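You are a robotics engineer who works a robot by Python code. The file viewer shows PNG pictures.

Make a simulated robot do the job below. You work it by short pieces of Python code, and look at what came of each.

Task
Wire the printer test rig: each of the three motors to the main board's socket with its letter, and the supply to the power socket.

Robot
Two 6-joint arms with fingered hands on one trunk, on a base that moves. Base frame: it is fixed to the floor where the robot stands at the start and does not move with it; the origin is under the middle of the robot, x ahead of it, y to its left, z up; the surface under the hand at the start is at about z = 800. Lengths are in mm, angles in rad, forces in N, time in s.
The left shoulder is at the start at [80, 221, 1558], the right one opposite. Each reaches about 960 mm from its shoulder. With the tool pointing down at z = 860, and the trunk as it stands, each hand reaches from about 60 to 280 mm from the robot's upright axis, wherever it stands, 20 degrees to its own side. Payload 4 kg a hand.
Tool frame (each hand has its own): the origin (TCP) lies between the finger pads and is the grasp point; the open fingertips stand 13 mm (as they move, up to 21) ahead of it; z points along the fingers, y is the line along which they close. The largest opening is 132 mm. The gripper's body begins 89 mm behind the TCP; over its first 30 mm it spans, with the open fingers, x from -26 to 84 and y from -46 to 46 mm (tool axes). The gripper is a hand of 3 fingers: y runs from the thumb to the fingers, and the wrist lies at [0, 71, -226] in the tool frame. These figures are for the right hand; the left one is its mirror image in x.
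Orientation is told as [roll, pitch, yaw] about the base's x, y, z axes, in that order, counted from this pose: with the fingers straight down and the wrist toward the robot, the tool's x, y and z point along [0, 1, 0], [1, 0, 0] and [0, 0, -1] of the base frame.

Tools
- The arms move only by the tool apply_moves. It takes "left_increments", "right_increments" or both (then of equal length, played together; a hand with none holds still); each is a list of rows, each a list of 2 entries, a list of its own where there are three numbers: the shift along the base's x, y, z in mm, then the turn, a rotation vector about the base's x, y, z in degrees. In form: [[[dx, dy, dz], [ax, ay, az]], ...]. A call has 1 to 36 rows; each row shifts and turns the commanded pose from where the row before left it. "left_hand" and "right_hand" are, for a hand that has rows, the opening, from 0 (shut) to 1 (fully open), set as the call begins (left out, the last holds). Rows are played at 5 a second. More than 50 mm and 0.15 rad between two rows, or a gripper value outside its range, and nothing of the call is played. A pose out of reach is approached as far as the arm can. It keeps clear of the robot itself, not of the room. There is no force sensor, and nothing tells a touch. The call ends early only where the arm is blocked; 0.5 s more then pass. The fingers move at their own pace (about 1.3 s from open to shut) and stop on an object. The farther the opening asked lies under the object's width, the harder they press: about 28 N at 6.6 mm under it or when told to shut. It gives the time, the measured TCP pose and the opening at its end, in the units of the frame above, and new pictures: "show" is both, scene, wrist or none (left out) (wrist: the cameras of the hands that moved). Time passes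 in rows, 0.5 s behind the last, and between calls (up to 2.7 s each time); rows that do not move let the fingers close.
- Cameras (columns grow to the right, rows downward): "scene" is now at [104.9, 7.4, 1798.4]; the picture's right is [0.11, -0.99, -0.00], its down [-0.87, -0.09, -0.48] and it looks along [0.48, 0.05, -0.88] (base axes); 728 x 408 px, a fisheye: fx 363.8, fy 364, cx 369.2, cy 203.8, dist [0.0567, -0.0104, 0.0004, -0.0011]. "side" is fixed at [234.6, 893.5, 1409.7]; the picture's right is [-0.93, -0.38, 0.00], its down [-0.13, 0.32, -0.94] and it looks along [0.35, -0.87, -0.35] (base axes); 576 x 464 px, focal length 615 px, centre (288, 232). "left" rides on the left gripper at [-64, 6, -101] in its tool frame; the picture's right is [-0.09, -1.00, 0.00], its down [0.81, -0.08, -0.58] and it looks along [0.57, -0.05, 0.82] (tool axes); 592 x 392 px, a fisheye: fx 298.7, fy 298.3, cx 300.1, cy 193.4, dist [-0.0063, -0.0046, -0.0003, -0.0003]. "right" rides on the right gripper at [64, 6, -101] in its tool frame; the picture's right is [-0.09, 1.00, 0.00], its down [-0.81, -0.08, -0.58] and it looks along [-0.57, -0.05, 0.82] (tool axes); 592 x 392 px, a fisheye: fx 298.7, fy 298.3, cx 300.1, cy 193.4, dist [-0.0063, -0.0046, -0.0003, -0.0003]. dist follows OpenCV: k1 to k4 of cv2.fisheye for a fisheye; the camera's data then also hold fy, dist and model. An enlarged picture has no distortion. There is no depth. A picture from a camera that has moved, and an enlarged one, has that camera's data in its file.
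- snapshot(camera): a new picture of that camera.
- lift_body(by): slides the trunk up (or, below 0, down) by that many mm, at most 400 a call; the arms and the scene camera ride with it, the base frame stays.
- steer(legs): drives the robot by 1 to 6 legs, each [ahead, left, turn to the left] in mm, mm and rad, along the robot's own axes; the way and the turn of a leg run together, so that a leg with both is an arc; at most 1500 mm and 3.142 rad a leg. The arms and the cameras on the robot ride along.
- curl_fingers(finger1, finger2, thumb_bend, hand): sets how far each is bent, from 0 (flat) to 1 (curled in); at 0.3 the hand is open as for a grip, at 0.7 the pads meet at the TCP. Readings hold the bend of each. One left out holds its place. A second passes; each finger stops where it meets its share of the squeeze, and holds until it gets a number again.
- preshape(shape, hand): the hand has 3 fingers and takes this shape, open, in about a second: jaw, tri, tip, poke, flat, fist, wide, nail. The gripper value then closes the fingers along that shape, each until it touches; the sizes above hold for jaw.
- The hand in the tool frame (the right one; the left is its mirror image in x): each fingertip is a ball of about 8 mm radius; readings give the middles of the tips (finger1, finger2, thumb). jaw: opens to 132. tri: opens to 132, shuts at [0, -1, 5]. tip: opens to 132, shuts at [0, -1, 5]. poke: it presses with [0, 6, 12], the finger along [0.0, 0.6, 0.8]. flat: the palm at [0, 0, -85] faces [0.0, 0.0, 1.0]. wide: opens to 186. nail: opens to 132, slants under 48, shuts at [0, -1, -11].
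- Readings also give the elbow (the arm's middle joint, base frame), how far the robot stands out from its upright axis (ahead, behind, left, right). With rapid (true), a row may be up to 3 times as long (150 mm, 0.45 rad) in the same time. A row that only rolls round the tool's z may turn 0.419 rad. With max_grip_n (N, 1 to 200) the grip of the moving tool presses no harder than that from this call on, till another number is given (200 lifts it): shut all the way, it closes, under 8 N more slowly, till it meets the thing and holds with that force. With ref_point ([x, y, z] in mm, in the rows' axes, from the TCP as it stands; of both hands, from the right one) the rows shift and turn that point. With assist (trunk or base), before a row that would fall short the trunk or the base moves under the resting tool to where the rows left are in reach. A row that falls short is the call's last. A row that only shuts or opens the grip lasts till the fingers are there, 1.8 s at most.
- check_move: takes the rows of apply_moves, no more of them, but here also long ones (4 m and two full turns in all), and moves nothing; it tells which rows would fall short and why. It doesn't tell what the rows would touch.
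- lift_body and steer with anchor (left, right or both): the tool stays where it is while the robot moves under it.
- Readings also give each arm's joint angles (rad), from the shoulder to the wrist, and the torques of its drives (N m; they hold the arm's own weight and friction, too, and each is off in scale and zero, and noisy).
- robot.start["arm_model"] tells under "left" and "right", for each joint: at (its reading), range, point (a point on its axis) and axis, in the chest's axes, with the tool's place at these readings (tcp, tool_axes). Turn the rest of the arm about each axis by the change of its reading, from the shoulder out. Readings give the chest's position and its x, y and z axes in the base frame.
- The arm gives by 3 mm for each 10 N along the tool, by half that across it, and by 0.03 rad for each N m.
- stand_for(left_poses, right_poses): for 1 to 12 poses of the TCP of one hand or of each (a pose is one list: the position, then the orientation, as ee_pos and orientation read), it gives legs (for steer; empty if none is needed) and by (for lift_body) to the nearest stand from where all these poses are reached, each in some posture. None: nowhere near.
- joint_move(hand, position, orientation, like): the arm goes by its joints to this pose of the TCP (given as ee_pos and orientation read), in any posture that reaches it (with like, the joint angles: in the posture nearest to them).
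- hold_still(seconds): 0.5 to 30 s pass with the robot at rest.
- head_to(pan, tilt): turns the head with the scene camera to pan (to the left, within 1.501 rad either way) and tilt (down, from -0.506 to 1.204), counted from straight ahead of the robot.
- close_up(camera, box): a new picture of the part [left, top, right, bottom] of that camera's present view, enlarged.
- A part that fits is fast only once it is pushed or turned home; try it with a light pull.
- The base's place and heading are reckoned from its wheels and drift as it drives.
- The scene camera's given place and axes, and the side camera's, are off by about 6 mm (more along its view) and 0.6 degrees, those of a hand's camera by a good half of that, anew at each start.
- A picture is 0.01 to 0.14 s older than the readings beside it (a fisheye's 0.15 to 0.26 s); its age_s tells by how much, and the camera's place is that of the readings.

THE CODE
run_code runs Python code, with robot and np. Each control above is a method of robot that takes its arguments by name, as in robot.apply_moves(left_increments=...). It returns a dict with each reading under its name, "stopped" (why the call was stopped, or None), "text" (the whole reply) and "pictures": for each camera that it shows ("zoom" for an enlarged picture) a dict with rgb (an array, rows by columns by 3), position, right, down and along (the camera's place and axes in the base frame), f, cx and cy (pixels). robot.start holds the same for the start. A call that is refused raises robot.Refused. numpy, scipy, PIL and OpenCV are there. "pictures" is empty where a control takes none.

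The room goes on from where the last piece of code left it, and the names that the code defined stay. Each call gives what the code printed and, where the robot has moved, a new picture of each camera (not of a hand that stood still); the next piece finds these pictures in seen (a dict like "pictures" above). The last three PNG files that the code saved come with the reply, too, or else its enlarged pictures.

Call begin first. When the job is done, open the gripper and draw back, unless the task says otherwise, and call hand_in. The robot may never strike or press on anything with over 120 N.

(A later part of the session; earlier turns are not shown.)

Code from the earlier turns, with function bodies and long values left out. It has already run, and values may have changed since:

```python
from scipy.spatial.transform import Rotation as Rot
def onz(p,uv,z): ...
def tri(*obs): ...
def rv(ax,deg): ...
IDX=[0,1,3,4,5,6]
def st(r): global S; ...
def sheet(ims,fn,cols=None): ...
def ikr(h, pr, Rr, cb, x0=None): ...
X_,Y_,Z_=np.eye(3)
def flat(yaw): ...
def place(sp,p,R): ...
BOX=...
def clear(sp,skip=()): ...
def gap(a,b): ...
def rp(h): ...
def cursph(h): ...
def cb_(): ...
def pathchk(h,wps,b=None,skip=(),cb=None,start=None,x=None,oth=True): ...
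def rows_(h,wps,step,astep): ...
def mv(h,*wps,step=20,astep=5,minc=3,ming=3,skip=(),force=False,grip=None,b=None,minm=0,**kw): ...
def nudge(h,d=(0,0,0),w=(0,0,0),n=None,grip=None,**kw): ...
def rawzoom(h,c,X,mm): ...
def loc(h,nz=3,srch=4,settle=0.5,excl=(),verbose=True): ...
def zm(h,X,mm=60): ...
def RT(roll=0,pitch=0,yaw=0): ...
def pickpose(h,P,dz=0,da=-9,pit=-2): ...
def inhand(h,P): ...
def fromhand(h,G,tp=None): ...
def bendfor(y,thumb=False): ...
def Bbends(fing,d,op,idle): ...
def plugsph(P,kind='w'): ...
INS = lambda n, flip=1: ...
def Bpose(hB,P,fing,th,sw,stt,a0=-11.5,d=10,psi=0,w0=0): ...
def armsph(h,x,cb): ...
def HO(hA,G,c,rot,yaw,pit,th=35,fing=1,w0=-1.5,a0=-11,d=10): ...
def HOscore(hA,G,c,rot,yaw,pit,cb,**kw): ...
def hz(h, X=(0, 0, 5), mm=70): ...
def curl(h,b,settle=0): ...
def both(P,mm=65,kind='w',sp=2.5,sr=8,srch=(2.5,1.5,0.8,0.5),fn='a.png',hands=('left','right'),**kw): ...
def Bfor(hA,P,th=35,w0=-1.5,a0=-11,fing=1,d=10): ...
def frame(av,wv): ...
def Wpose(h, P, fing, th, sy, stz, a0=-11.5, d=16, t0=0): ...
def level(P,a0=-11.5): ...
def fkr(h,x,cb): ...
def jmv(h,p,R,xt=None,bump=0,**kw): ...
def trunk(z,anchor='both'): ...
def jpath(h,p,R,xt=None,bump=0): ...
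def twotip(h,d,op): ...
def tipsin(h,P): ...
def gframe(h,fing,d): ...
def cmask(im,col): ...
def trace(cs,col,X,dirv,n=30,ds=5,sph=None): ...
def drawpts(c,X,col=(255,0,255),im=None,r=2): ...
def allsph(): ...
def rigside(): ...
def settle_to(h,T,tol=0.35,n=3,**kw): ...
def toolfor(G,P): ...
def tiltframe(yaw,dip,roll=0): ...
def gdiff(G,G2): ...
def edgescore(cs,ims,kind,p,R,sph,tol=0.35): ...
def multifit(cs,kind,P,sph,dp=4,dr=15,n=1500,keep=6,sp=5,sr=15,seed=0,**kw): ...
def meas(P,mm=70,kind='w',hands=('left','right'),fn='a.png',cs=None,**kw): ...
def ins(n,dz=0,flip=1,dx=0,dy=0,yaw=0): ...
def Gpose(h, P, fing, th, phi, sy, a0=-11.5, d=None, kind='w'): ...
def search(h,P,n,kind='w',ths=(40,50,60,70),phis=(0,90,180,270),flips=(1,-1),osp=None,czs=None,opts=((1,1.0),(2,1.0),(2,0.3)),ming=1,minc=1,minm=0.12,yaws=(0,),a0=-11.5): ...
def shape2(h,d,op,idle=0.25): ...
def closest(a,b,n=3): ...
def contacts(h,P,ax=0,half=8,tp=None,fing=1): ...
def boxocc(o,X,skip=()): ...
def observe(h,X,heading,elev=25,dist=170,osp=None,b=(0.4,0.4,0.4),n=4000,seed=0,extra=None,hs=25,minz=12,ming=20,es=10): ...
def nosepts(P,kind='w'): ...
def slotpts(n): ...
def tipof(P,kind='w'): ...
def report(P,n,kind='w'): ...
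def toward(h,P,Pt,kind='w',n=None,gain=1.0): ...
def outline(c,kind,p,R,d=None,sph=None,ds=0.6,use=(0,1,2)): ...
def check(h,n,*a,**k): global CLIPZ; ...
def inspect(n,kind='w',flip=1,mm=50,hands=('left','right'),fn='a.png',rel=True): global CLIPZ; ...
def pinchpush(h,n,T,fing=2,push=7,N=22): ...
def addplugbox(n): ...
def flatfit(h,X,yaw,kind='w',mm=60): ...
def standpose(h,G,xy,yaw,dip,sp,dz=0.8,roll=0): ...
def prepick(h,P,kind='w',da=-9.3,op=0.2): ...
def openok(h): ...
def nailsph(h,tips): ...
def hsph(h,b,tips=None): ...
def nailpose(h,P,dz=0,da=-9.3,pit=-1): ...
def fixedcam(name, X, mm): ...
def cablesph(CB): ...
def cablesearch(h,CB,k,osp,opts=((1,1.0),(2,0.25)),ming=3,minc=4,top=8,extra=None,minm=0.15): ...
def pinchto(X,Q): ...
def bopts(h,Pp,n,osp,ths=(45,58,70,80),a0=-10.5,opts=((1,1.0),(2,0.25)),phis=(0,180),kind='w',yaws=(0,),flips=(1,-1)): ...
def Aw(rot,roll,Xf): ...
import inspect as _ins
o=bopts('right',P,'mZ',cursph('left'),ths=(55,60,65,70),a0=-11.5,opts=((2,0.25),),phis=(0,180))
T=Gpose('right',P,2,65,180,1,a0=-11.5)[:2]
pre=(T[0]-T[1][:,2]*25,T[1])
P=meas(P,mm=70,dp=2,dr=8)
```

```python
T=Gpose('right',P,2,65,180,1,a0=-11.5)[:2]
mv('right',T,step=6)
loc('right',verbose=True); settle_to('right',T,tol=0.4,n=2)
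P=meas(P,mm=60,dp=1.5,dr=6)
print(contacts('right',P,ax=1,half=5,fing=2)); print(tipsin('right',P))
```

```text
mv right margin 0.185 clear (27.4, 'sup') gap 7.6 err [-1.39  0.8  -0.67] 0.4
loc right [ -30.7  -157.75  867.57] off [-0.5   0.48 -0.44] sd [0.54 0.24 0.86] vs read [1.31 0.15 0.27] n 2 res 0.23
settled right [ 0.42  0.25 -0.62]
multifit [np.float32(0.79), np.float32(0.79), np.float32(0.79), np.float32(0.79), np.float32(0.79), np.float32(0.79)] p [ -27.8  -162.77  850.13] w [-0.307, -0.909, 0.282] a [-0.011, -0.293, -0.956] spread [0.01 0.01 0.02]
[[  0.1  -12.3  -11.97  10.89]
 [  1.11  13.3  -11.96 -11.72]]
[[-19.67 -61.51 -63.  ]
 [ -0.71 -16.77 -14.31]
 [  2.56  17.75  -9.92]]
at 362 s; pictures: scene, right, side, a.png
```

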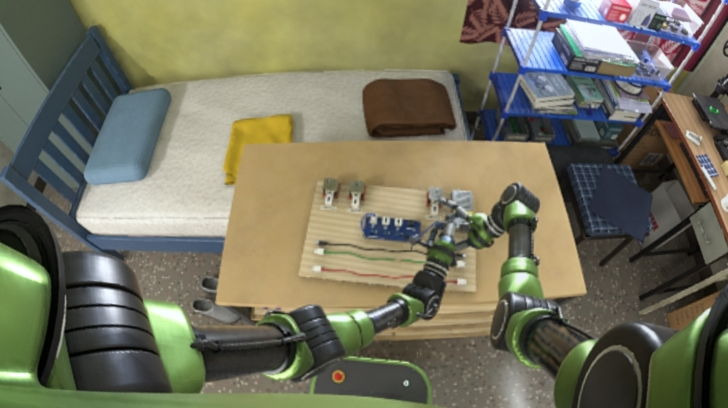

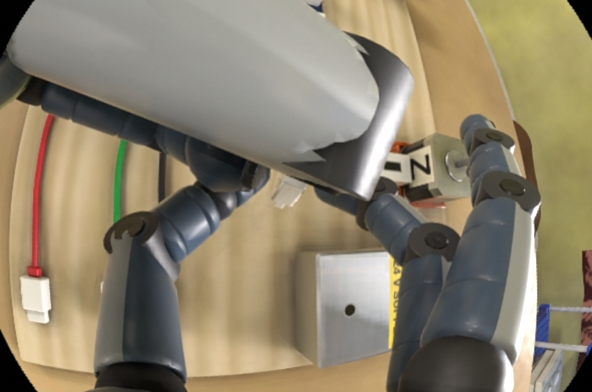

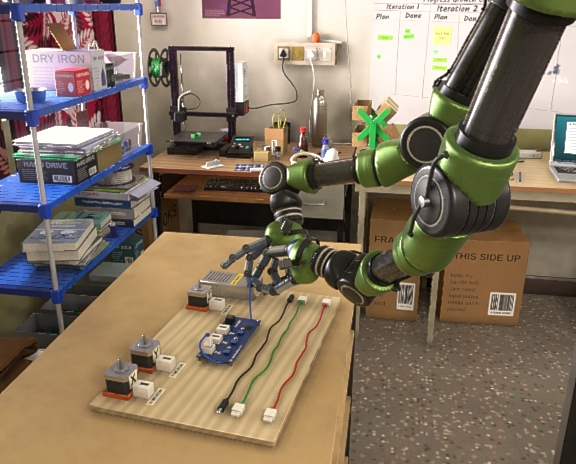

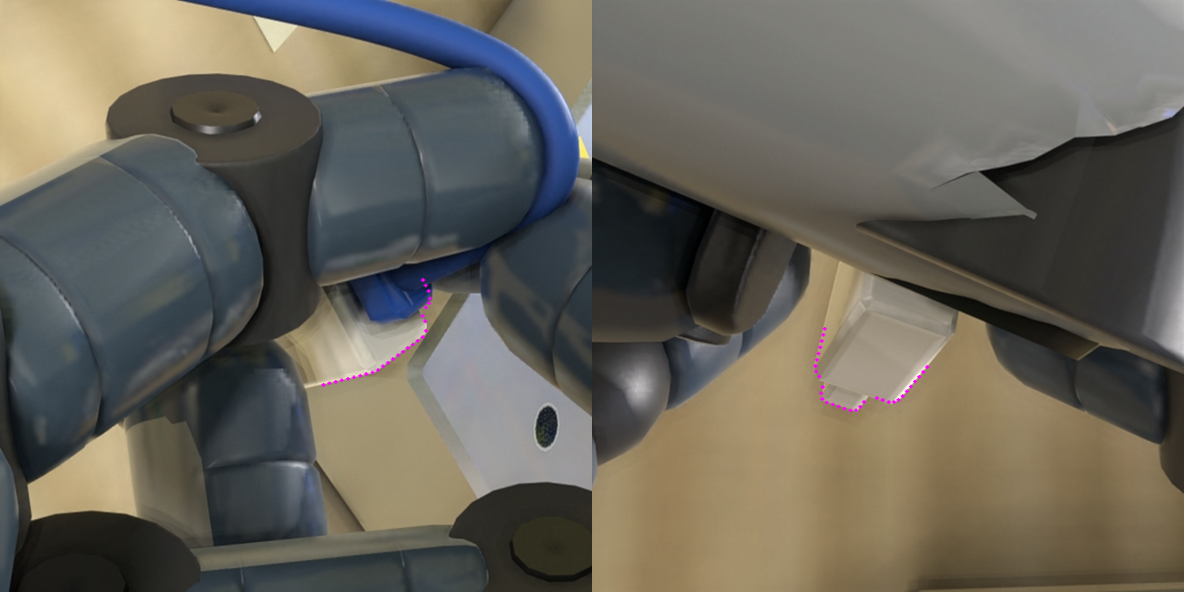

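```python
nudge('right',n=1,max_grip_n=22)
curl('right',[None,0.72,0.72],0.5)
P=meas(P,mm=60,dp=1.5,dr=6)
print(tipsin('right',P)); print(S['right_joint torques'])
```

```text
curl right [0.25, 0.67, 0.73] [[12.5, 80.4, 2.4], [-11.6, 13.2, 6.2], [0.4, -5.8, 2.2]]
Traceback (most recent call last):
  File "code102", line 4, in <module>
    P=meas(P,mm=60,dp=1.5,dr=6)
  File "code57", line 32, in meas
    ctr=P[0]-8*P[1][:,2]; cs=cs or [zm(h,ctr,mm) for h in hands]; sph=allsph()
                                    ~~^^^^^^^^^^
  File "code30", line 98, in zm
    def zm(h,X,mm=60): return torig(rawzoom(h,LOC[h]['c'],X,mm),LOC[h]['off'])
                                              ~~~^^^
KeyError: 'right'
at 364 s; pictures: scene, right, side, 1010_zoom.png
```

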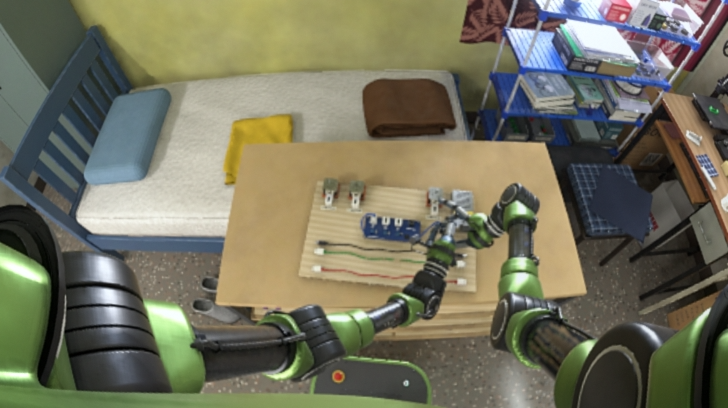

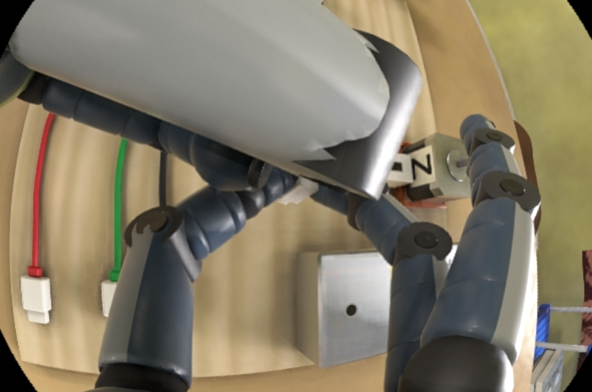

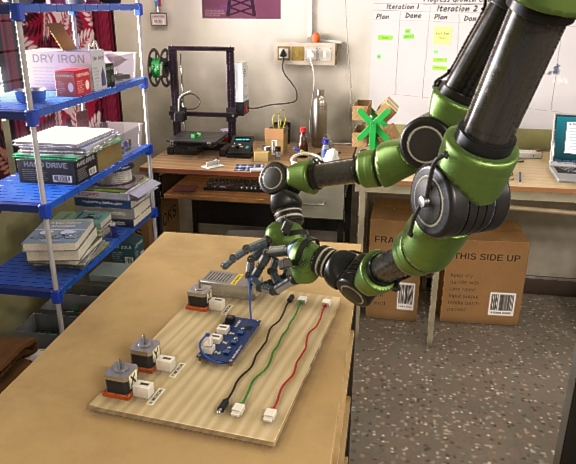

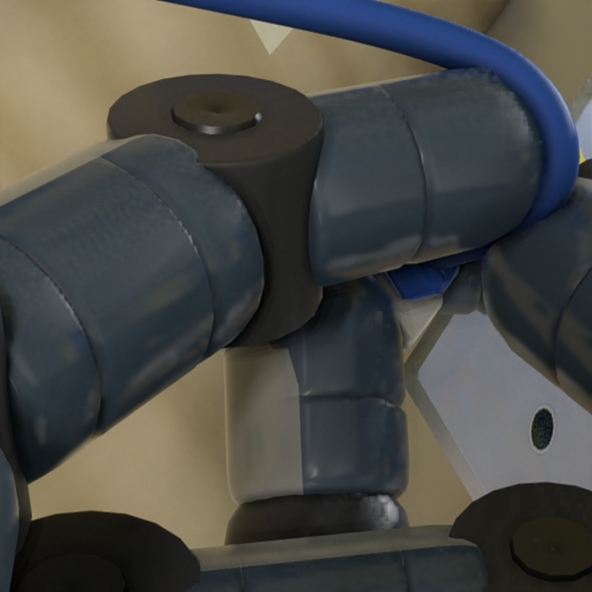

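```python
loc('right'); loc('left',settle=0)
print(S['right_bend'],S['right_fingertips'])
P2=meas(P,mm=60,dp=3,dr=10)
print(tipsin('right',P2)); print(S['right_joint torques'])
```

```text
loc right [ -31.53 -158.77  868.19] off [-0.53 -0.19 -0.27] sd [0.53 0.24 0.85] vs read [ 0.79  0.01 -0.8 ] n 2 res 0.13
loc left [ -30.59 -154.82  888.35] off [-0.01 -0.97  0.75] sd [0.16 0.03 0.19] vs read [-0.29  0.36  1.16] n 9 res 0.25
[0.25, 0.67, 0.73] [[12.5, 80.4, 2.4], [-11.6, 13.2, 6.2], [0.4, -5.8, 2.2]]
multifit [np.float32(0.75), np.float32(0.74), np.float32(0.74), np.float32(0.73), np.float32(0.73), np.float32(0.73)] p [ -26.68 -161.49  851.46] w [-0.152, -0.962, 0.228] a [-0.182, -0.2, -0.963] spread [0.07 0.04 0.05]
[[-12.65 -50.62 -70.6 ]
 [  1.37 -11.   -12.8 ]
 [  0.51  11.76 -11.35]]
[-0.95, 15.96, -0.66, 8.11, 0.94, 0.12, -0.33]
at 364 s; pictures: scene, side, a.png
```

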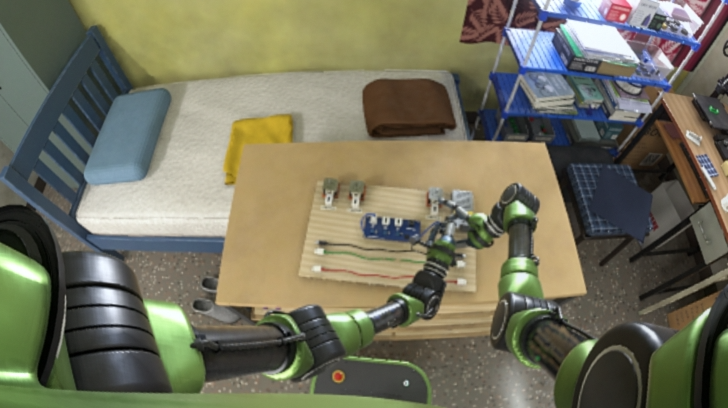

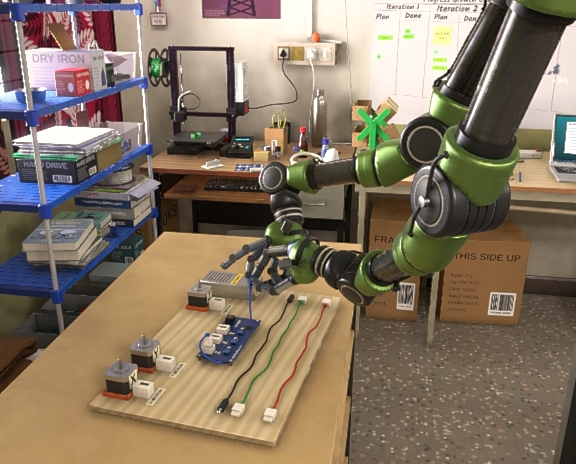

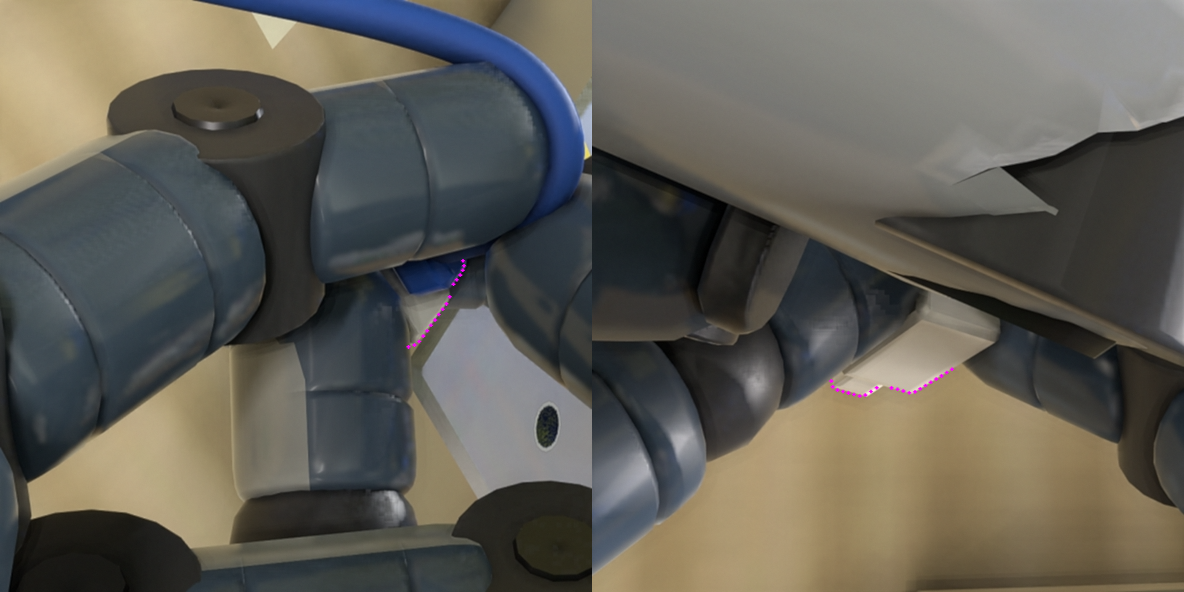

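```python
print(rp('left'), S['left_bend'], S['left_fingertips'])
curl('left',[0.64,None,0.64],0.5)
p,R=rp('left')
print(pathchk('left',[(p-R[:,2]*15,R),(p-R[:,2]*45,R)]))
```

```text
(array([ -30.59, -154.82,  888.35]), array([[-0.3 , -0.38,  0.87],
       [-0.89,  0.44, -0.11],
       [-0.34, -0.81, -0.47]])) [0.72, 1.0, 0.72] [[-12.2, 6.1, 2.3], [11.6, -20.5, -43.9], [0.1, -6.3, 2.3]]
curl left [0.64, 1.0, 0.64] [[-11.6, 17.6, 5.0], [11.6, -20.5, -43.9], [0.3, -18.9, 4.5]]
(0.414, (47.4, 'pcb'), -4.0, array([-1.  ,  0.12,  0.96, -2.31, -0.88, -1.07]))
at 366 s; pictures: scene, left, side
```

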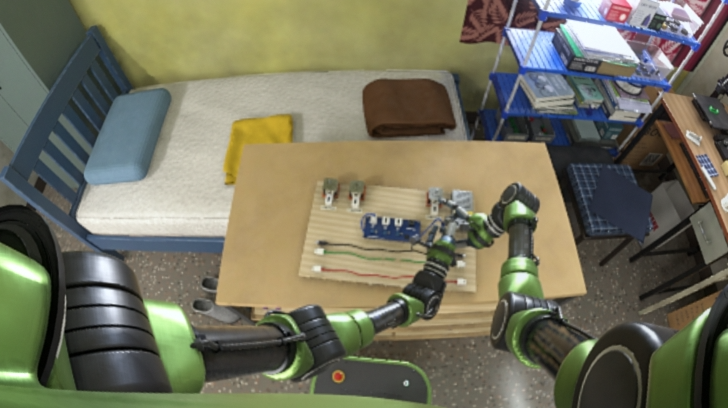

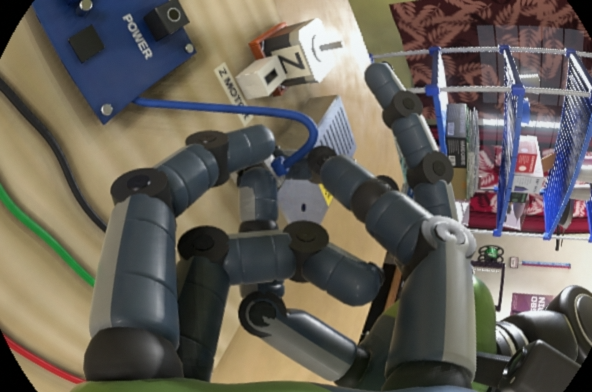

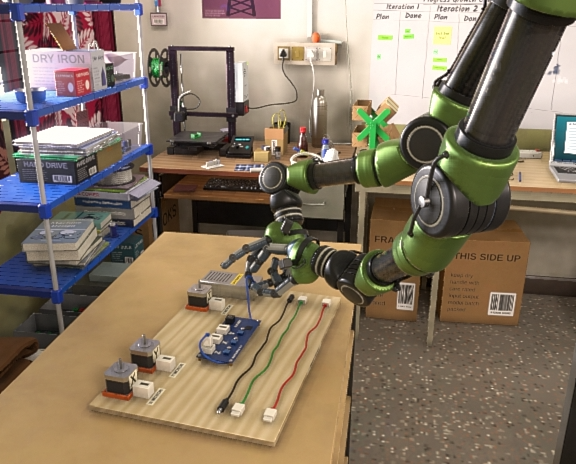

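```python
p,R=rp('left'); L=cursph('left'); Rr=cursph('right')
print('now',gap(L,Rr))
d=np.linalg.norm(L[:,None,:3]-Rr[None,:,:3],axis=2)-L[:,None,3]-Rr[None,:,3]; i,j=np.unravel_index(d.argmin(),d.shape); print(i,j,L[i],Rr[j],len(L))
for dv in [-R[:,2],np.array([-1,0.3,0.5]),np.array([-1,0.6,0.5]),np.array([-1,0.5,0.8]),np.array([-1,0.8,0.3]),np.array([-0.6,0.5,1])]:
    dv=dv/np.linalg.norm(dv); print(dv,[round(gap(L+np.r_[dv*k,0],Rr),1) for k in [0,3,6,10,15,20,30,45]])
```

```text
now 4.630696777439187
90 42 [ -11.42 -167.02  899.02    2.3 ] [  -1.82 -179.51  891.71   10.44] 91
[-0.87  0.11  0.47] [4.6, 6.0, 6.8, 6.0, 4.2, 2.5, -0.9, -4.0]
[-0.86  0.26  0.43] [4.6, 6.4, 7.4, 7.2, 6.1, 5.0, 2.9, 2.0]
[-0.79  0.47  0.39] [4.6, 6.9, 8.5, 8.9, 8.7, 8.6, 8.6, 10.4]
[-0.73  0.36  0.58] [4.6, 6.9, 7.8, 6.8, 5.6, 4.5, 2.7, 2.1]
[-0.76  0.61  0.23] [4.6, 7.1, 8.8, 11.0, 11.9, 12.9, 14.9, 19.4]
[-0.47  0.39  0.79] [4.6, 7.3, 7.1, 5.7, 4.2, 3.0, 1.8, 2.5]
at 366 s; pictures: none, as the robot has not moved
```

```python
dv=np.array([-0.8,0.55,0.25]); dv/=np.linalg.norm(dv)
mv('left',(p+dv*20,R),(p+dv*70,R),step=7)
loc('left'); loc('right',settle=0)
P=meas(P2,mm=60,dp=2,dr=8)
GB=inhand('right',P); print(GB); print(tipsin('right',P))
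```

```text
mv left margin 0.418 clear (44.4, 'pcb') gap 10.5 err [ 1.43 -1.1  -1.32] 0.2
loc left [ -85.25 -117.42  905.92] off [ 0.05 -0.58  0.71] sd [0.2  0.05 0.19] vs read [-0.5   0.32  1.33] n 8 res 0.29
loc right [ -31.28 -158.54  868.8 ] off [-0.43 -0.14 -0.16] sd [0.09 0.05 0.11] vs read [ 1.48 -0.31 -1.19] n 9 res 0.21
multifit [np.float32(0.87), np.float32(0.87), np.float32(0.87), np.float32(0.87), np.float32(0.87), np.float32(0.87)] p [ -25.8  -160.99  852.65] w [-0.122, -0.969, 0.217] a [-0.227, -0.185, -0.956] spread [0.   0.01 0.01]
(array([-13.56,  -2.27,  10.39]), array([[-0.51,  0.57, -0.64],
       [-0.06, -0.77, -0.63],
       [-0.86, -0.28,  0.43]]))
[[-11.33 -47.13 -72.12]
 [  2.14 -10.31 -13.19]
 [  0.37  10.9  -11.75]]
at 370 s; pictures: scene, left, side, a.png
```

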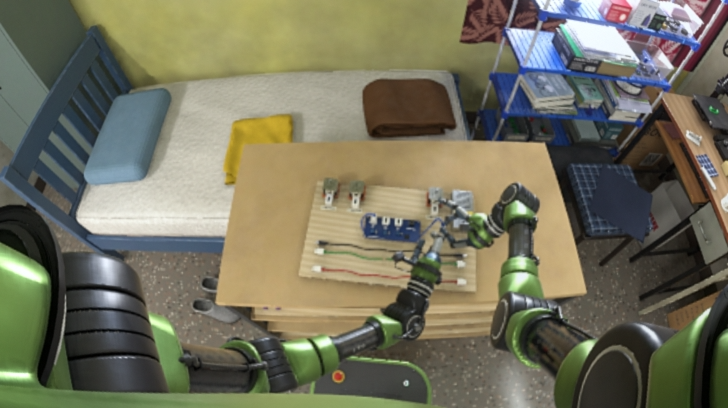

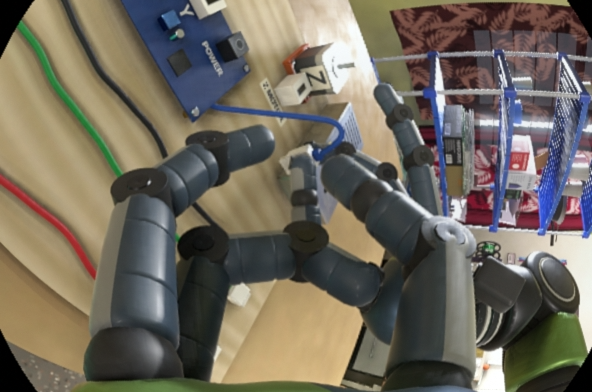

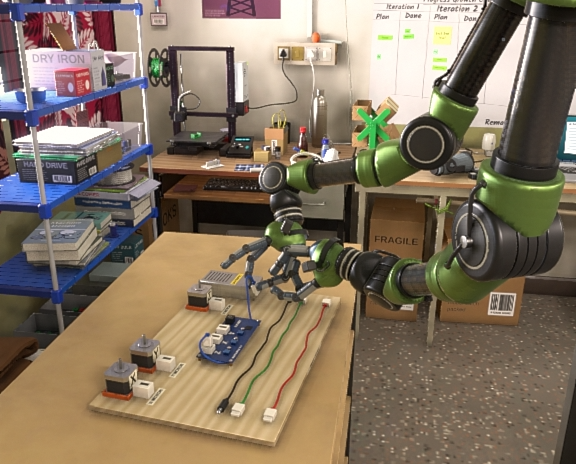

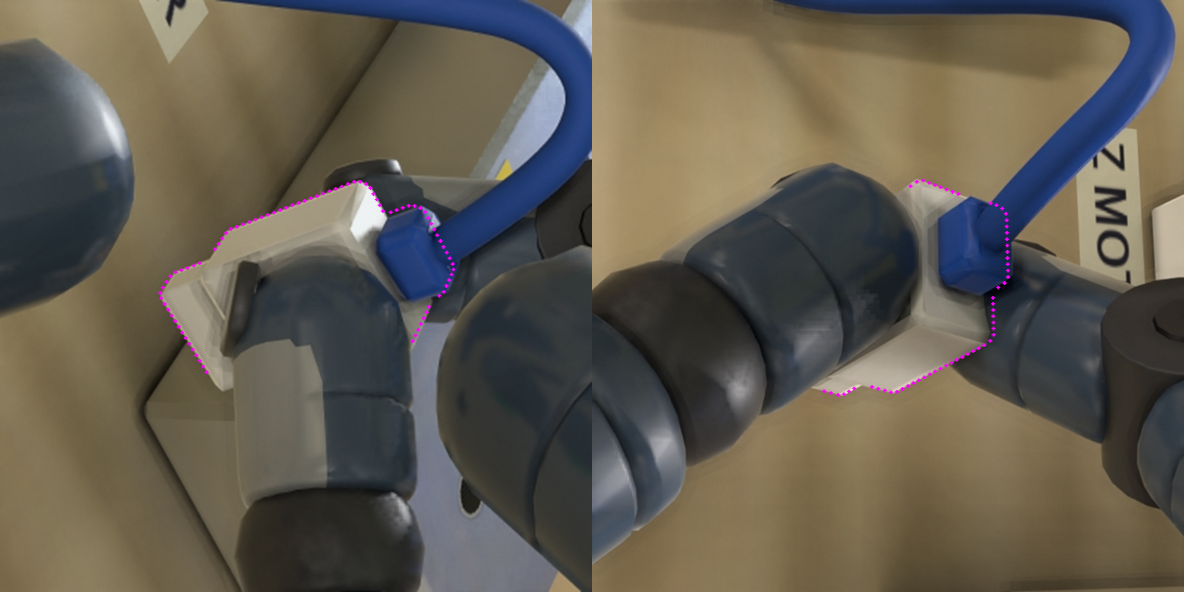

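```python
cb=cb_(); x0=np.array(S['right_joint angles'])[IDX]
bR=S['right_bend']
for fl in [1,-1]:
    Ti=toolfor(GB,ins('mZ',0,fl)); sp=place(hsph('right',bR),*Ti)
    print(fl,Ti[0],clear(sp),ikr('right',*Ti,cb,x0), np.degrees(Rot.from_matrix(Ti[1]@rp('right')[1].T).magnitude()))
Ti=toolfor(GB,ins('mZ',0,1)); spI=place(hsph('right',bR),*Ti)
print(Ti[1])
```

```text
1 [  50.23 -131.15  846.74] (-5.2, 'bP') (array([-0.29,  0.07,  1.12,  0.2 , -0.47,  0.98]), np.float64(0.8243236874365594)) 82.97258715632158
-1 [  53.82 -148.94  846.74] (-13.0, 'sup') (array([-0.09,  1.41,  0.23, -0.24, -1.23, -2.04]), np.float64(-5.43368920669462)) 99.57390414574282
[[ 0.51  0.06  0.86]
 [ 0.57 -0.77 -0.28]
 [ 0.64  0.63 -0.43]]
at 370 s; pictures: none, as the robot has not moved
```

```python
def worst(h,b,T,k=5):
    sp0=hsph(h,b); sp=place(sp0,*T); c=[(clear(s[None])) for s in sp]; o=np.argsort([x[0] for x in c])[:k]
    for i in o: print(i,c[i],'rig',sp[i],'tool',sp0[i,:3])
worst('right',bR,Ti,8)
print(BOX['bP'], BOX['mZ'] if 'mZ' in BOX else list(BOX))
Pp=ins('mZ',0,1); Tp=Gpose('right',Pp,2,65,180,1,a0=-11.5)[:2]; print(Tp); worst('right',Bbends(2,10,0,0.25),Tp,4)
print(S['right_bend'],S['right_fingertips'])
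```

```text
60 (-5.2, 'bP') rig [  8.75 -86.95 840.88  12.91] tool [  0.   -40.39 -45.58]
61 (-5.2, 'bP') rig [ 12.32 -87.43 838.46  13.  ] tool [  0.   -41.33 -41.33]
59 (-3.4, 'bP') rig [  5.17 -86.47 843.31  12.82] tool [  0.   -39.45 -49.82]
58 (-1.3, 'bP') rig [  1.6  -85.99 845.73  12.73] tool [  0.   -38.52 -54.06]
62 (-1.0, 'bP') rig [ 15.08 -90.36 838.83  12.62] tool [  0.   -38.67 -38.3 ]
57 (1.0, 'bP') rig [ -1.98 -85.5  848.15  12.64] tool [  0.   -37.58 -58.3 ]
63 (3.3, 'bP') rig [ 17.85 -93.28 839.21  12.24] tool [  0.   -36.   -35.26]
56 (3.3, 'bP') rig [ -5.55 -85.02 850.57  12.55] tool [  0.   -36.64 -62.55]
(-8, 8, -82, -66, 820, 835) (41.7, 70, np.float64(-149.44435849526528), np.float64(-130.64435849526527), 812, 832.1)
(array([  50.08, -137.4 ,  850.55]), array([[ 0.39,  0.17,  0.91],
       [ 0.47, -0.88, -0.04],
       [ 0.79,  0.44, -0.42]]))
74 (2.9, 'mZ') rig [  51.79 -126.94  843.52    9.1 ] tool [  0.   -12.03   4.11]
49 (4.1, 'mZ') rig [  51.94 -152.96  843.7     8.  ] tool [-12.    11.03   5.18]
73 (4.3, 'mZ') rig [  47.55 -124.06  843.9     9.22] tool [  0.   -15.12  -0.01]
90 (4.8, 'mZ') rig [  58.9  -126.53  837.89    2.3 ] tool [ -1.5  -13.69  12.9 ]
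[0.25, 0.66, 0.74] [[12.5, 80.4, 2.4], [-12.4, 13.9, 5.8], [-0.8, -3.3, 1.9]]
at 370 s; pictures: none, as the robot has not moved
```

```python
def tipat(k,b):
    bb=[0.25,0.7,0.7]; bb[k]=b; sp=hsph('right',bb); return sp
sp=hsph('right',[0.25,0.66,0.74]); print(sp[49],sp[74])
def tips_(h,b): 
    sp=hsph(h,b); return sp[49,:3],sp[74,:3]
f0,t0=np.array(S['right_fingertips'][1]),np.array(S['right_fingertips'][2])
def regrip(G,f0,t0,f1,t1):
    l0=f0-t0; l1=f1-t1; Rq=Rot.align_vectors([l1],[l0])[0].as_matrix(); return ((f1+t1)/2+Rq@(G[0]-(f0+t0)/2),Rq@G[1])
for bf,bt in [(0.66,0.74),(0.68,0.72),(0.70,0.70),(0.72,0.68),(0.74,0.66),(0.76,0.64)]:
    f1,t1=tips_('right',[0.25,bf,bt]); G=regrip(GB,f0,t0,f1,t1); Ti=toolfor(G,ins('mZ',0,1))
    print(bf,bt,f1,t1,round(np.linalg.norm(f1-t1),1),clear(place(hsph('right',[0.25,bf,bt]),*Ti)),ikr('right',*Ti,cb,x0))
```

```text
[-12.    14.64   5.4    8.  ] [ 0.   -3.    0.67  9.1 ]
0.66 0.74 [-12.    14.64   5.4 ] [ 0.   -3.    0.67] 21.9 (-6.8, 'bP') (array([-0.31,  0.08,  1.1 ,  0.11, -0.46,  1.09]), np.float64(0.8047507461220211))
0.68 0.72 [-12.    11.32   5.2 ] [ 0.   -6.    2.33] 21.3 (-3.0, 'bP') (array([-0.25,  0.06,  1.15,  0.34, -0.5 ,  0.81]), np.float64(0.8480113566866443))
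0.7 0.7 [-12.   8.   5.] [ 0. -9.  4.] 20.8 (2.2, 'mZ') (array([-0.19,  0.04,  1.18,  0.53, -0.57,  0.56]), np.float64(0.8764718046683746))
0.72 0.68 [-12.     5.16   2.07] [  0.   -12.44   4.12] 21.4 (2.2, 'mZ') (array([-0.09,  0.05,  1.17,  0.79, -0.71,  0.23]), np.float64(0.8664859597733887))
0.74 0.66 [-12.     2.32  -0.87] [   0.   22. -108.] 109.6 (-58.0, 'loopZ') (array([-0.48,  1.11,  0.23, -1.3 , -1.21,  3.  ]), np.float64(-4.651267433941694))
0.76 0.64 [-12.    -0.52  -3.8 ] [   0.   22. -108.] 107.3 (-58.0, 'loopZ') (array([-0.47,  1.12,  0.23, -1.29, -1.23,  3.  ]), np.float64(-4.716104733999195))
at 370 s; pictures: none, as the robot has not moved
```

```python
def tipd(h='right',f=1):
    t=np.array(S[h+'_fingertips']); return round(float(np.linalg.norm(t[f]-t[2])),1)
print(tipd())
curl('right',[None,None,0.71],0.5); print(tipd())
curl('right',[None,0.74,None],0.5); print(tipd())
```

```text
21.1
curl right [0.25, 0.66, 0.71] [[12.5, 80.4, 2.4], [-12.6, 14.5, 7.4], [0.1, -6.9, 2.9]]
25.3
curl right [0.25, 0.73, 0.71] [[12.5, 80.4, 2.4], [-12.7, 1.7, 0.9], [0.3, -7.5, 3.4]]
16.1
at 373 s; pictures: scene, right, side
```

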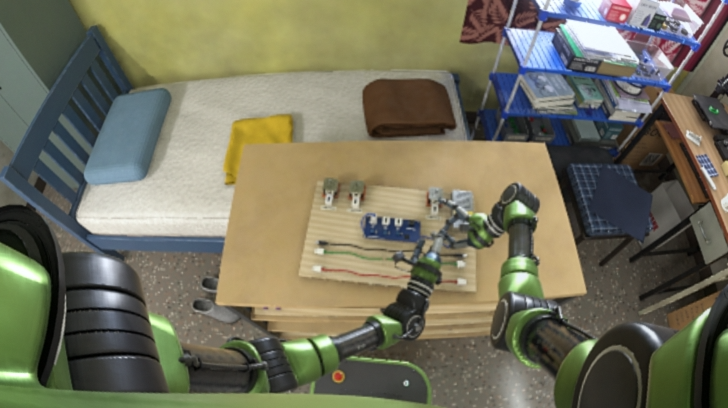

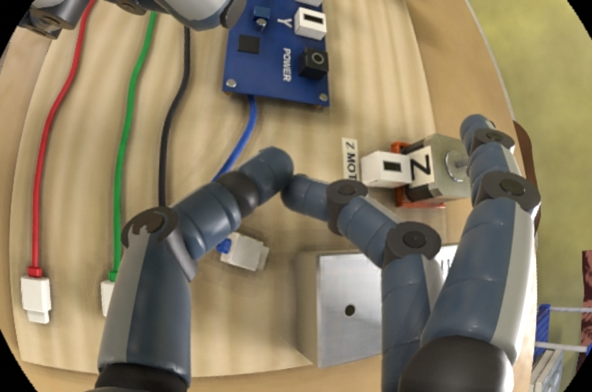

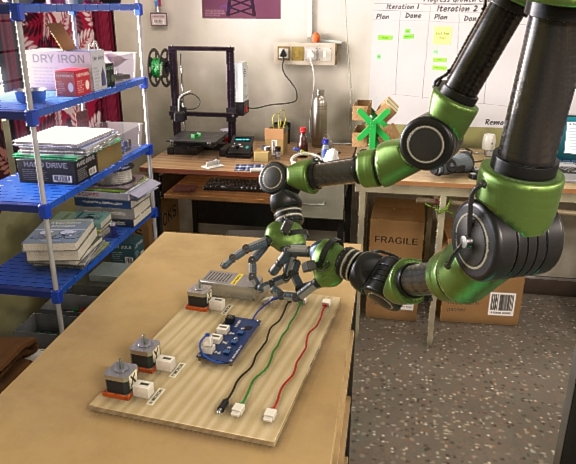

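```python
curl('right',[0.3,0.4,0.4],0.5)
loc('right'); loc('left',settle=0)
X=np.array([-35,-185,817.])
cs=[zm('right',X,130),zm('left',X,130)]
sheet([c['rgb'] for c in cs],'a.png') if isinstance(cs[0],dict) else None
print({k:v for k,v in BOX.items() if k in ('sup','pcb')})
```

```text
curl right [0.3, 0.4, 0.4] [[11.5, 74.3, 5.2], [-12.3, 56.6, 4.6], [-0.5, -58.2, 3.9]]
loc right [ -31.29 -158.53  868.86] off [-0.44 -0.14 -0.11] sd [0.09 0.05 0.11] vs read [ 1.36 -0.29 -1.13] n 11 res 0.22
loc left [ -85.32 -117.52  906.09] off [-0.02 -0.67  0.87] sd [0.16 0.05 0.14] vs read [-0.67  0.23  1.49] n 10 res 0.34
{'pcb': (-56, 16, -99, 60, 812, 822), 'sup': (-9, 116, -254, -192.5, 812, 844)}
at 375 s; pictures: scene, right, side, a.png
```

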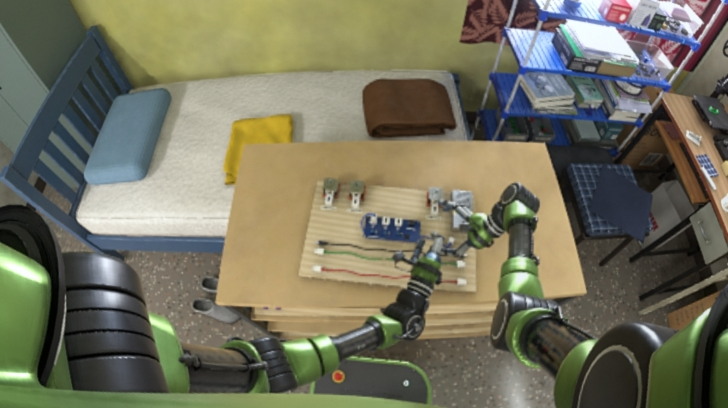

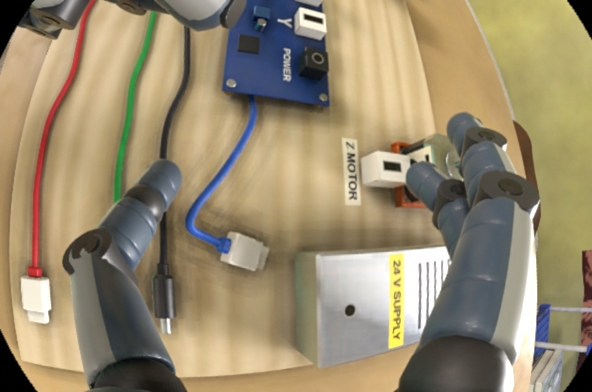

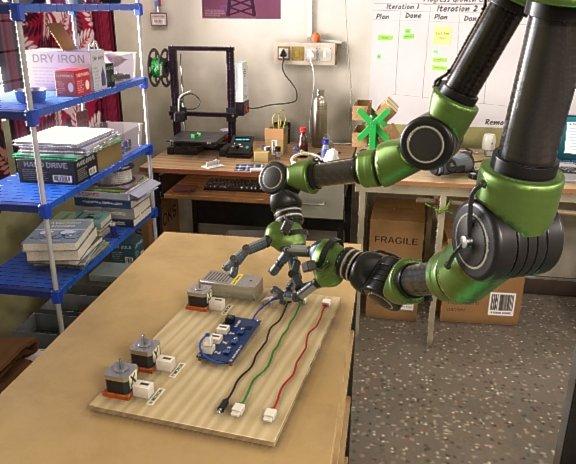

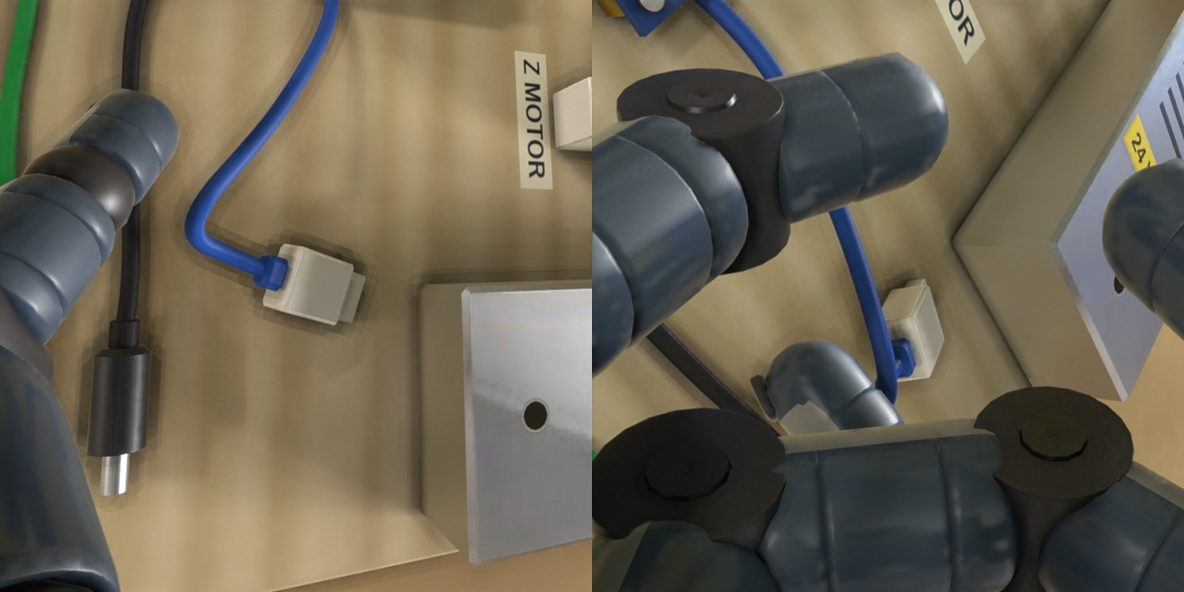

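```python
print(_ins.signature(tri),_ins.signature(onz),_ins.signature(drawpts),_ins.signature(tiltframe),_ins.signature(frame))
a1=tri(cs,[(268,272),(905-592,358)]); print('relief',a1)
a2=tri(cs,[(363,277),(921-592,280)]); print('nose corner',a2)
```

```text
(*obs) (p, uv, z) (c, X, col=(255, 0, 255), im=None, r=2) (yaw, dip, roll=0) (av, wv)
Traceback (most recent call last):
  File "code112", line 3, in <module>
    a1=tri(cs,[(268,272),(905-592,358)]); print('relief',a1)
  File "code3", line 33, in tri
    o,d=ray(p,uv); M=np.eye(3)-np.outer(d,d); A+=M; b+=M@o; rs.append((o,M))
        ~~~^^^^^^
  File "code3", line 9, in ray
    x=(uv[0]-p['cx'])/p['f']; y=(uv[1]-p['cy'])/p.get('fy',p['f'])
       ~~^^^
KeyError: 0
at 375 s; pictures: none, as the robot has not moved
```

```python
a1=tri((cs[0],(268,272)),(cs[1],(903-592,358))); print('relief',a1)
a2=tri((cs[0],(365,277)),(cs[1],(921-592,280))); print('nose corner',a2)
a1=a1[0] if isinstance(a1,tuple) else a1
av=np.array([0.9,-0.25,-0.4]); av/=np.linalg.norm(av)
P=(a1+av*21,frame(av,np.array([0.25,0.95,0])))
P=meas(P,mm=70,dp=3,dr=12)
cs=[zm('right',P[0]-P[1][:,2]*30,110),zm('left',P[0]-P[1][:,2]*30,110)]
CB=trace(cs,'b',P[0]-P[1][:,2]*23,-P[1][:,2],n=22,sph=allsph()); print(np.round(CB,1))
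sheet([drawpts(c,CB) for c in cs],'a.png')
```

```text
relief (array([ -52.29, -187.52,  826.74]), array([0.4, 0.4]))
nose corner (array([ -25.23, -189.79,  814.51]), array([0.24, 0.24]))
multifit [np.float32(0.9), np.float32(0.9), np.float32(0.9), np.float32(0.9), np.float32(0.9), np.float32(0.9)] p [ -33.61 -193.66  816.44] w [0.29, 0.957, -0.029] a [0.87, -0.276, -0.408] spread [0.01 0.01 0.02]
[[ -53.6 -187.3  825.8]
 [ -57.9 -185.3  827.5]
 [ -62.1 -183.7  829.6]
 [ -66.6 -181.5  829.9]
 [ -69.3 -177.7  831.7]
 [ -68.8 -174.2  835.3]
 [ -67.1 -171.2  838.9]
 [ -65.4 -168.5  842.8]
 [ -63.9 -166.4  847. ]
 [ -62.4 -164.8  851.5]
 [ -61.  -163.6  856.2]
 [ -59.3 -161.8  860.5]
 [ -58.4 -160.8  865.3]
 [ -57.3 -159.3  870. ]
 [ -56.2 -157.7  874.6]
 [ -55.3 -156.1  879.2]
 [ -54.4 -154.4  883.8]
 [ -53.7 -152.6  888.5]
 [ -53.4 -150.5  893. ]]
at 375 s; pictures: a.png
```

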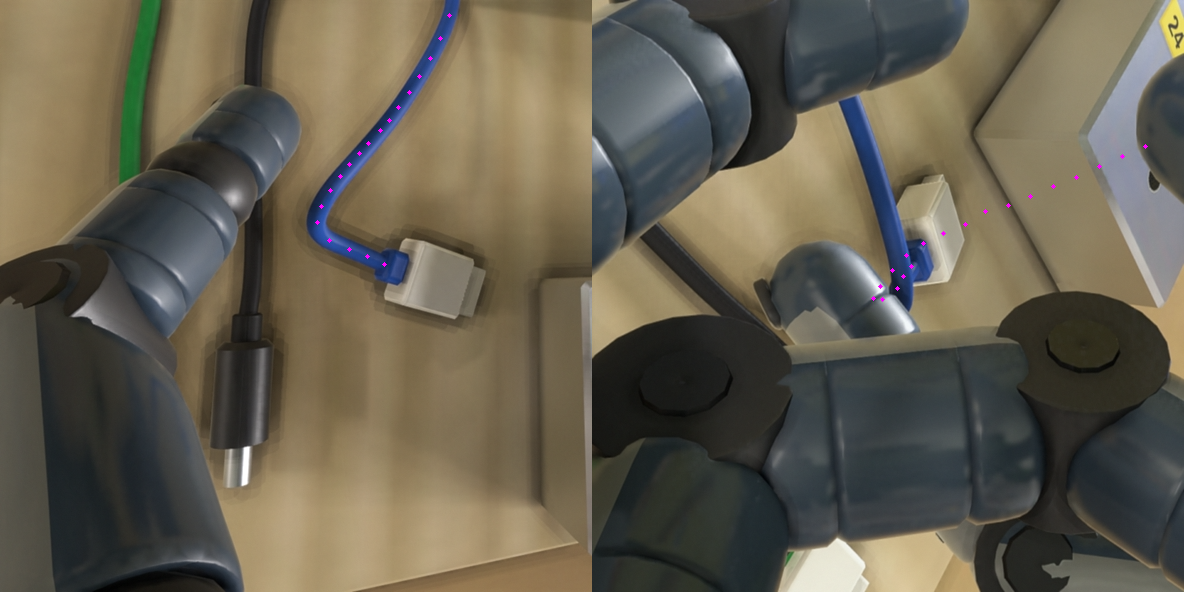

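```python
p,R=rp('right')
mv('right',(p+[0,-10,25],R),(p+[-10,-75,50],R),step=15)
curl('left',[0.45,0.45,0.45],0)
loc('right'); loc('left',settle=0)
P=meas(P,mm=70,dp=1.5,dr=5,keep=2)
cs=[zm('right',P[0]-P[1][:,2]*30+[0,15,0],110),zm('left',P[0]-P[1][:,2]*30+[0,15,0],110)]
CB=trace(cs,'b',P[0]-P[1][:,2]*23,-P[1][:,2],n=18,sph=allsph()); print(np.round(CB,1))
sheet([drawpts(c,CB) for c in cs],'a.png')
```

```text
Traceback (most recent call last):
  File "code114", line 3, in <module>
    mv('right',(p+[0,-10,25],R),(p+[-10,-75,50],R),step=15)
    ~~^^^^^^^^^^^^^^^^^^^^^^^^^^^^^^^^^^^^^^^^^^^^^^^^^^^^^
  File "code30", line 59, in mv
    if not force and (m<minm or cl[0]<minc or g<ming): raise RuntimeError('path %s margin %s clear %s gap %s q %s'%(h,m,cl,g,x))
                                                       ^^^^^^^^^^^^^^^^^^^^^^^^^^^^^^^^^^^^^^^^^^^^^^^^^^^^^^^^^^^^^^^^^^^^^^^^^
RuntimeError: path right margin -0.009 clear (31.3, 'rig') gap 38.6 q [ 0.35  0.29  1.17  0.4  -2.01 -0.76]
at 375 s; pictures: none, as the robot has not moved
```

```python
for w in [rv(X_,-15),rv(X_,15),rv(Y_,-15),rv(Y_,15),rv(Z_,-15),rv(Z_,15)]:
    print(pathchk('right',[(p+[0,-10,25],R),(p+[-10,-75,50],w@R)]))
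```

```text
(-0.045, (31.3, 'rig'), 38.6, array([ 0.24,  0.23,  1.36,  0.22, -2.01, -0.62]))
(0.024, (31.3, 'rig'), 38.6, array([ 0.43,  0.39,  0.87,  0.55, -1.98, -0.92]))
(0.121, (31.3, 'rig'), 38.6, array([ 0.38,  0.16,  1.33,  0.44, -1.83, -0.89]))
(-0.437, (31.3, 'rig'), 38.6, array([ 0.32,  0.45,  0.92,  0.38, -2.01, -0.65]))
(0.067, (31.3, 'rig'), 38.6, array([ 0.37,  0.17,  1.34,  0.52, -1.94, -0.5 ]))
(-0.063, (31.3, 'rig'), 38.6, array([ 0.31,  0.41,  0.99,  0.26, -2.01, -1.01]))
at 375 s; pictures: none, as the robot has not moved
```

```python
mv('right',(p+[0,-10,25],R),(p+[-10,-75,50],rv(Y_,-15)@R),step=15)
curl('left',[0.45,0.45,0.45],0)
loc('right'); loc('left',settle=0)
P=meas(P,mm=70,dp=1.5,dr=5,keep=2)
cs=[zm('right',P[0]-P[1][:,2]*30+[0,15,0],110),zm('left',P[0]-P[1][:,2]*30+[0,15,0],110)]
CB=trace(cs,'b',P[0]-P[1][:,2]*23,-P[1][:,2],n=18,sph=allsph()); print(np.round(CB,1))
sheet([drawpts(c,CB) for c in cs],'a.png')
```

```text
mv right margin 0.121 clear (31.3, 'rig') gap 38.6 err [-1.19  1.53 -1.47] 0.2
curl left [0.47, 0.83, 0.45] [[-12.1, 46.3, 6.1], [11.9, -4.5, -19.7], [-0.2, -50.7, 4.2]]
loc right [ -41.73 -231.59  917.5 ] off [ 0.68 -0.08 -0.  ] sd [0.08 0.07 0.11] vs read [ 0.73  0.2  -0.09] n 15 res 0.15
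loc left [ -85.58 -117.69  906.25] off [ 0.04 -0.68  0.74] sd [0.14 0.05 0.12] vs read [-0.61  0.23  1.36] n 12 res 0.26
multifit [np.float32(0.9), np.float32(0.9), np.float32(0.9), np.float32(0.9), np.float32(0.9), np.float32(0.9)] p [ -33.59 -193.65  816.16] w [0.313, 0.95, 0.013] a [0.867, -0.28, -0.411] spread [0.   0.   0.01]
[[ -53.5 -187.2  825.6]
 [ -57.8 -185.6  827.7]
 [ -61.9 -183.7  829.7]
 [ -65.  -183.8  833.7]
 [ -68.5 -181.2  836.2]
 [ -70.3 -178.8  840.2]
 [ -70.6 -177.7  845. ]
 [ -69.3 -175.6  849.4]
 [ -68.  -174.6  854.1]
 [ -66.9 -174.4  859. ]
 [ -65.5 -173.6  863.7]
 [ -64.3 -172.9  868.5]
 [ -63.1 -171.4  873.2]
 [ -62.3 -170.2  878. ]
 [ -62.  -169.2  882.8]
 [ -62.4 -168.1  887.7]
 [ -64.4 -166.7  892.1]
 [ -65.1 -163.1  895.4]
 [ -65.2 -161.   900. ]]
at 379 s; pictures: scene, right, left, side, a.png
```

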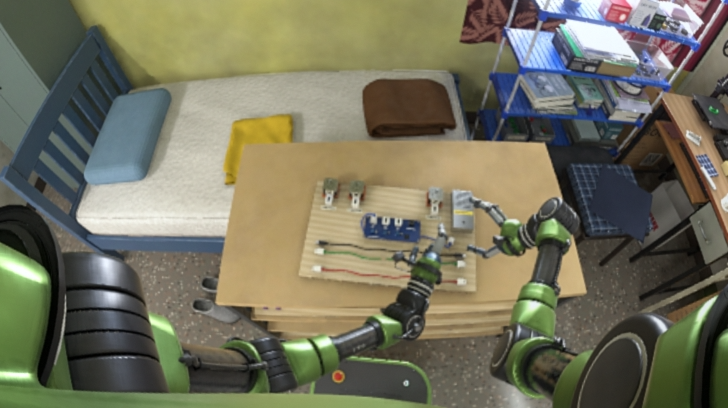

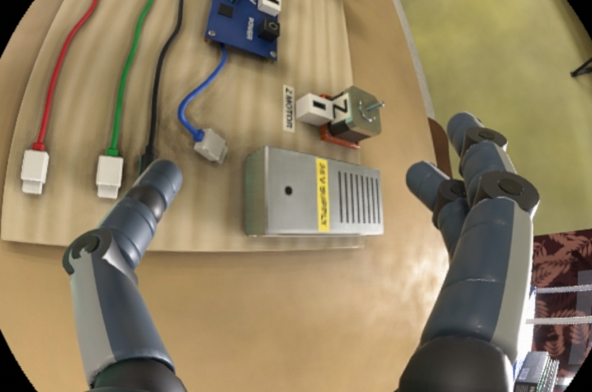

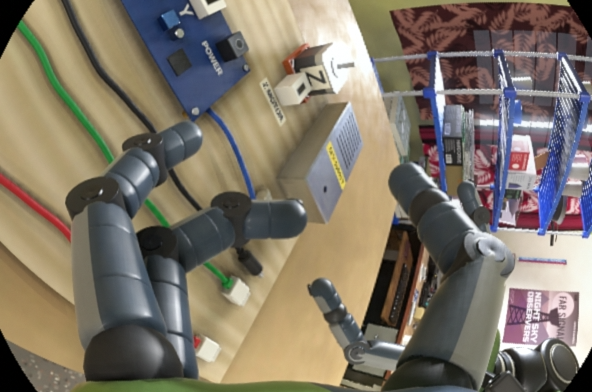

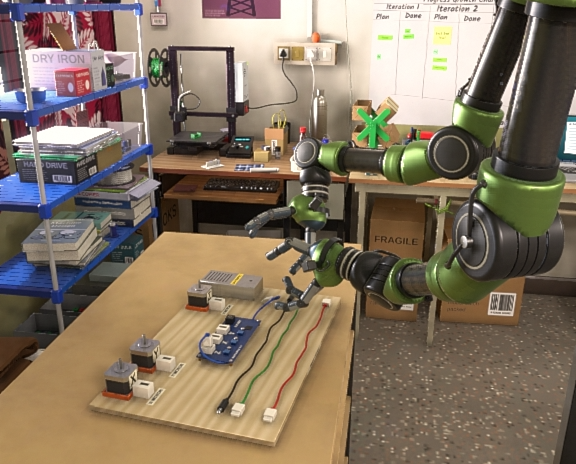

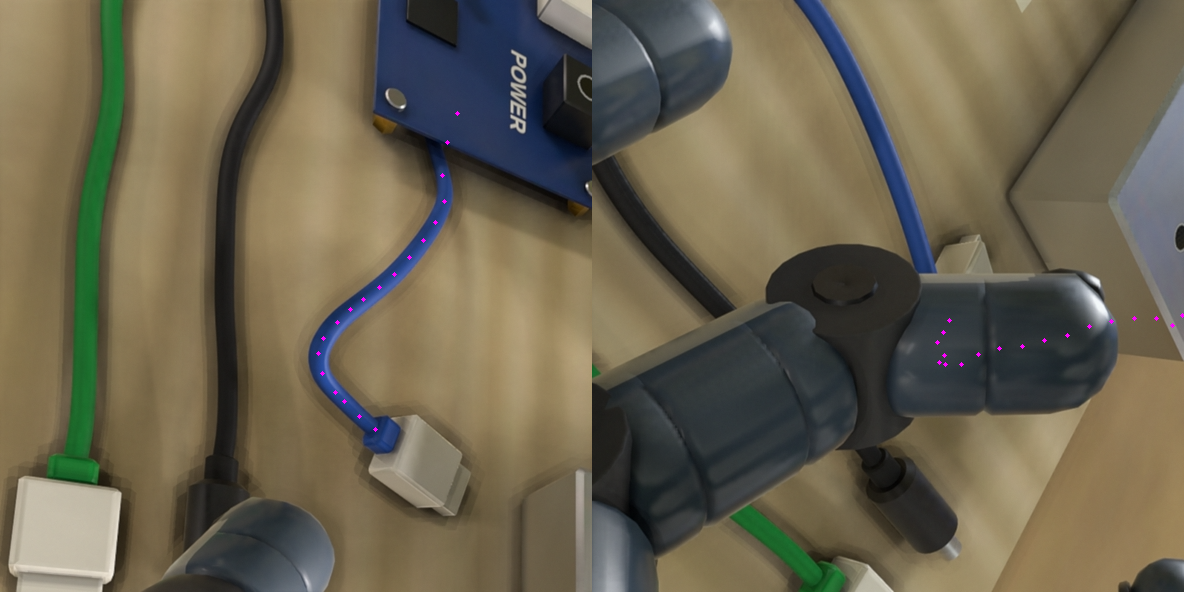

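```python
st(robot.hold_still(seconds=1.0)); print(S['left_bend'])
loc('left',settle=0)
cs=[zm('right',P[0]-P[1][:,2]*30+[0,15,0],110),zm('left',P[0]-P[1][:,2]*30+[0,15,0],110)]
CB=trace(cs,'b',P[0]-P[1][:,2]*23,-P[1][:,2],n=18,sph=allsph()); print(np.round(CB,1))
sheet([drawpts(c,CB) for c in cs],'a.png')
```

```text
[0.45, 0.56, 0.45]
loc left [ -85.63 -117.65  906.3 ] off [-0.01 -0.64  0.79] sd [0.14 0.05 0.12] vs read [-0.67  0.17  1.41] n 12 res 0.25
[[ -53.5 -187.2  825.6]
 [ -57.9 -185.4  827.3]
 [ -61.8 -184.2  830.2]
 [ -65.7 -183.2  833.1]
 [ -68.9 -180.6  836. ]
 [ -69.7 -177.   839.3]
 [ -68.3 -172.6  841.4]
 [ -65.4 -169.1  843.4]
 [ -62.6 -165.1  842.3]
 [ -60.5 -162.   838.9]
 [ -57.8 -158.4  836.8]
 [ -55.2 -154.4  835.4]
 [ -52.6 -150.3  834. ]
 [ -50.2 -146.2  832.7]
 [ -47.8 -142.1  831.1]
 [ -45.5 -137.9  829.5]
 [ -43.4 -133.6  828.1]
 [ -41.5 -129.3  826.5]
 [ -39.5 -125.1  824.7]]
at 380 s; pictures: scene, side, a.png
```

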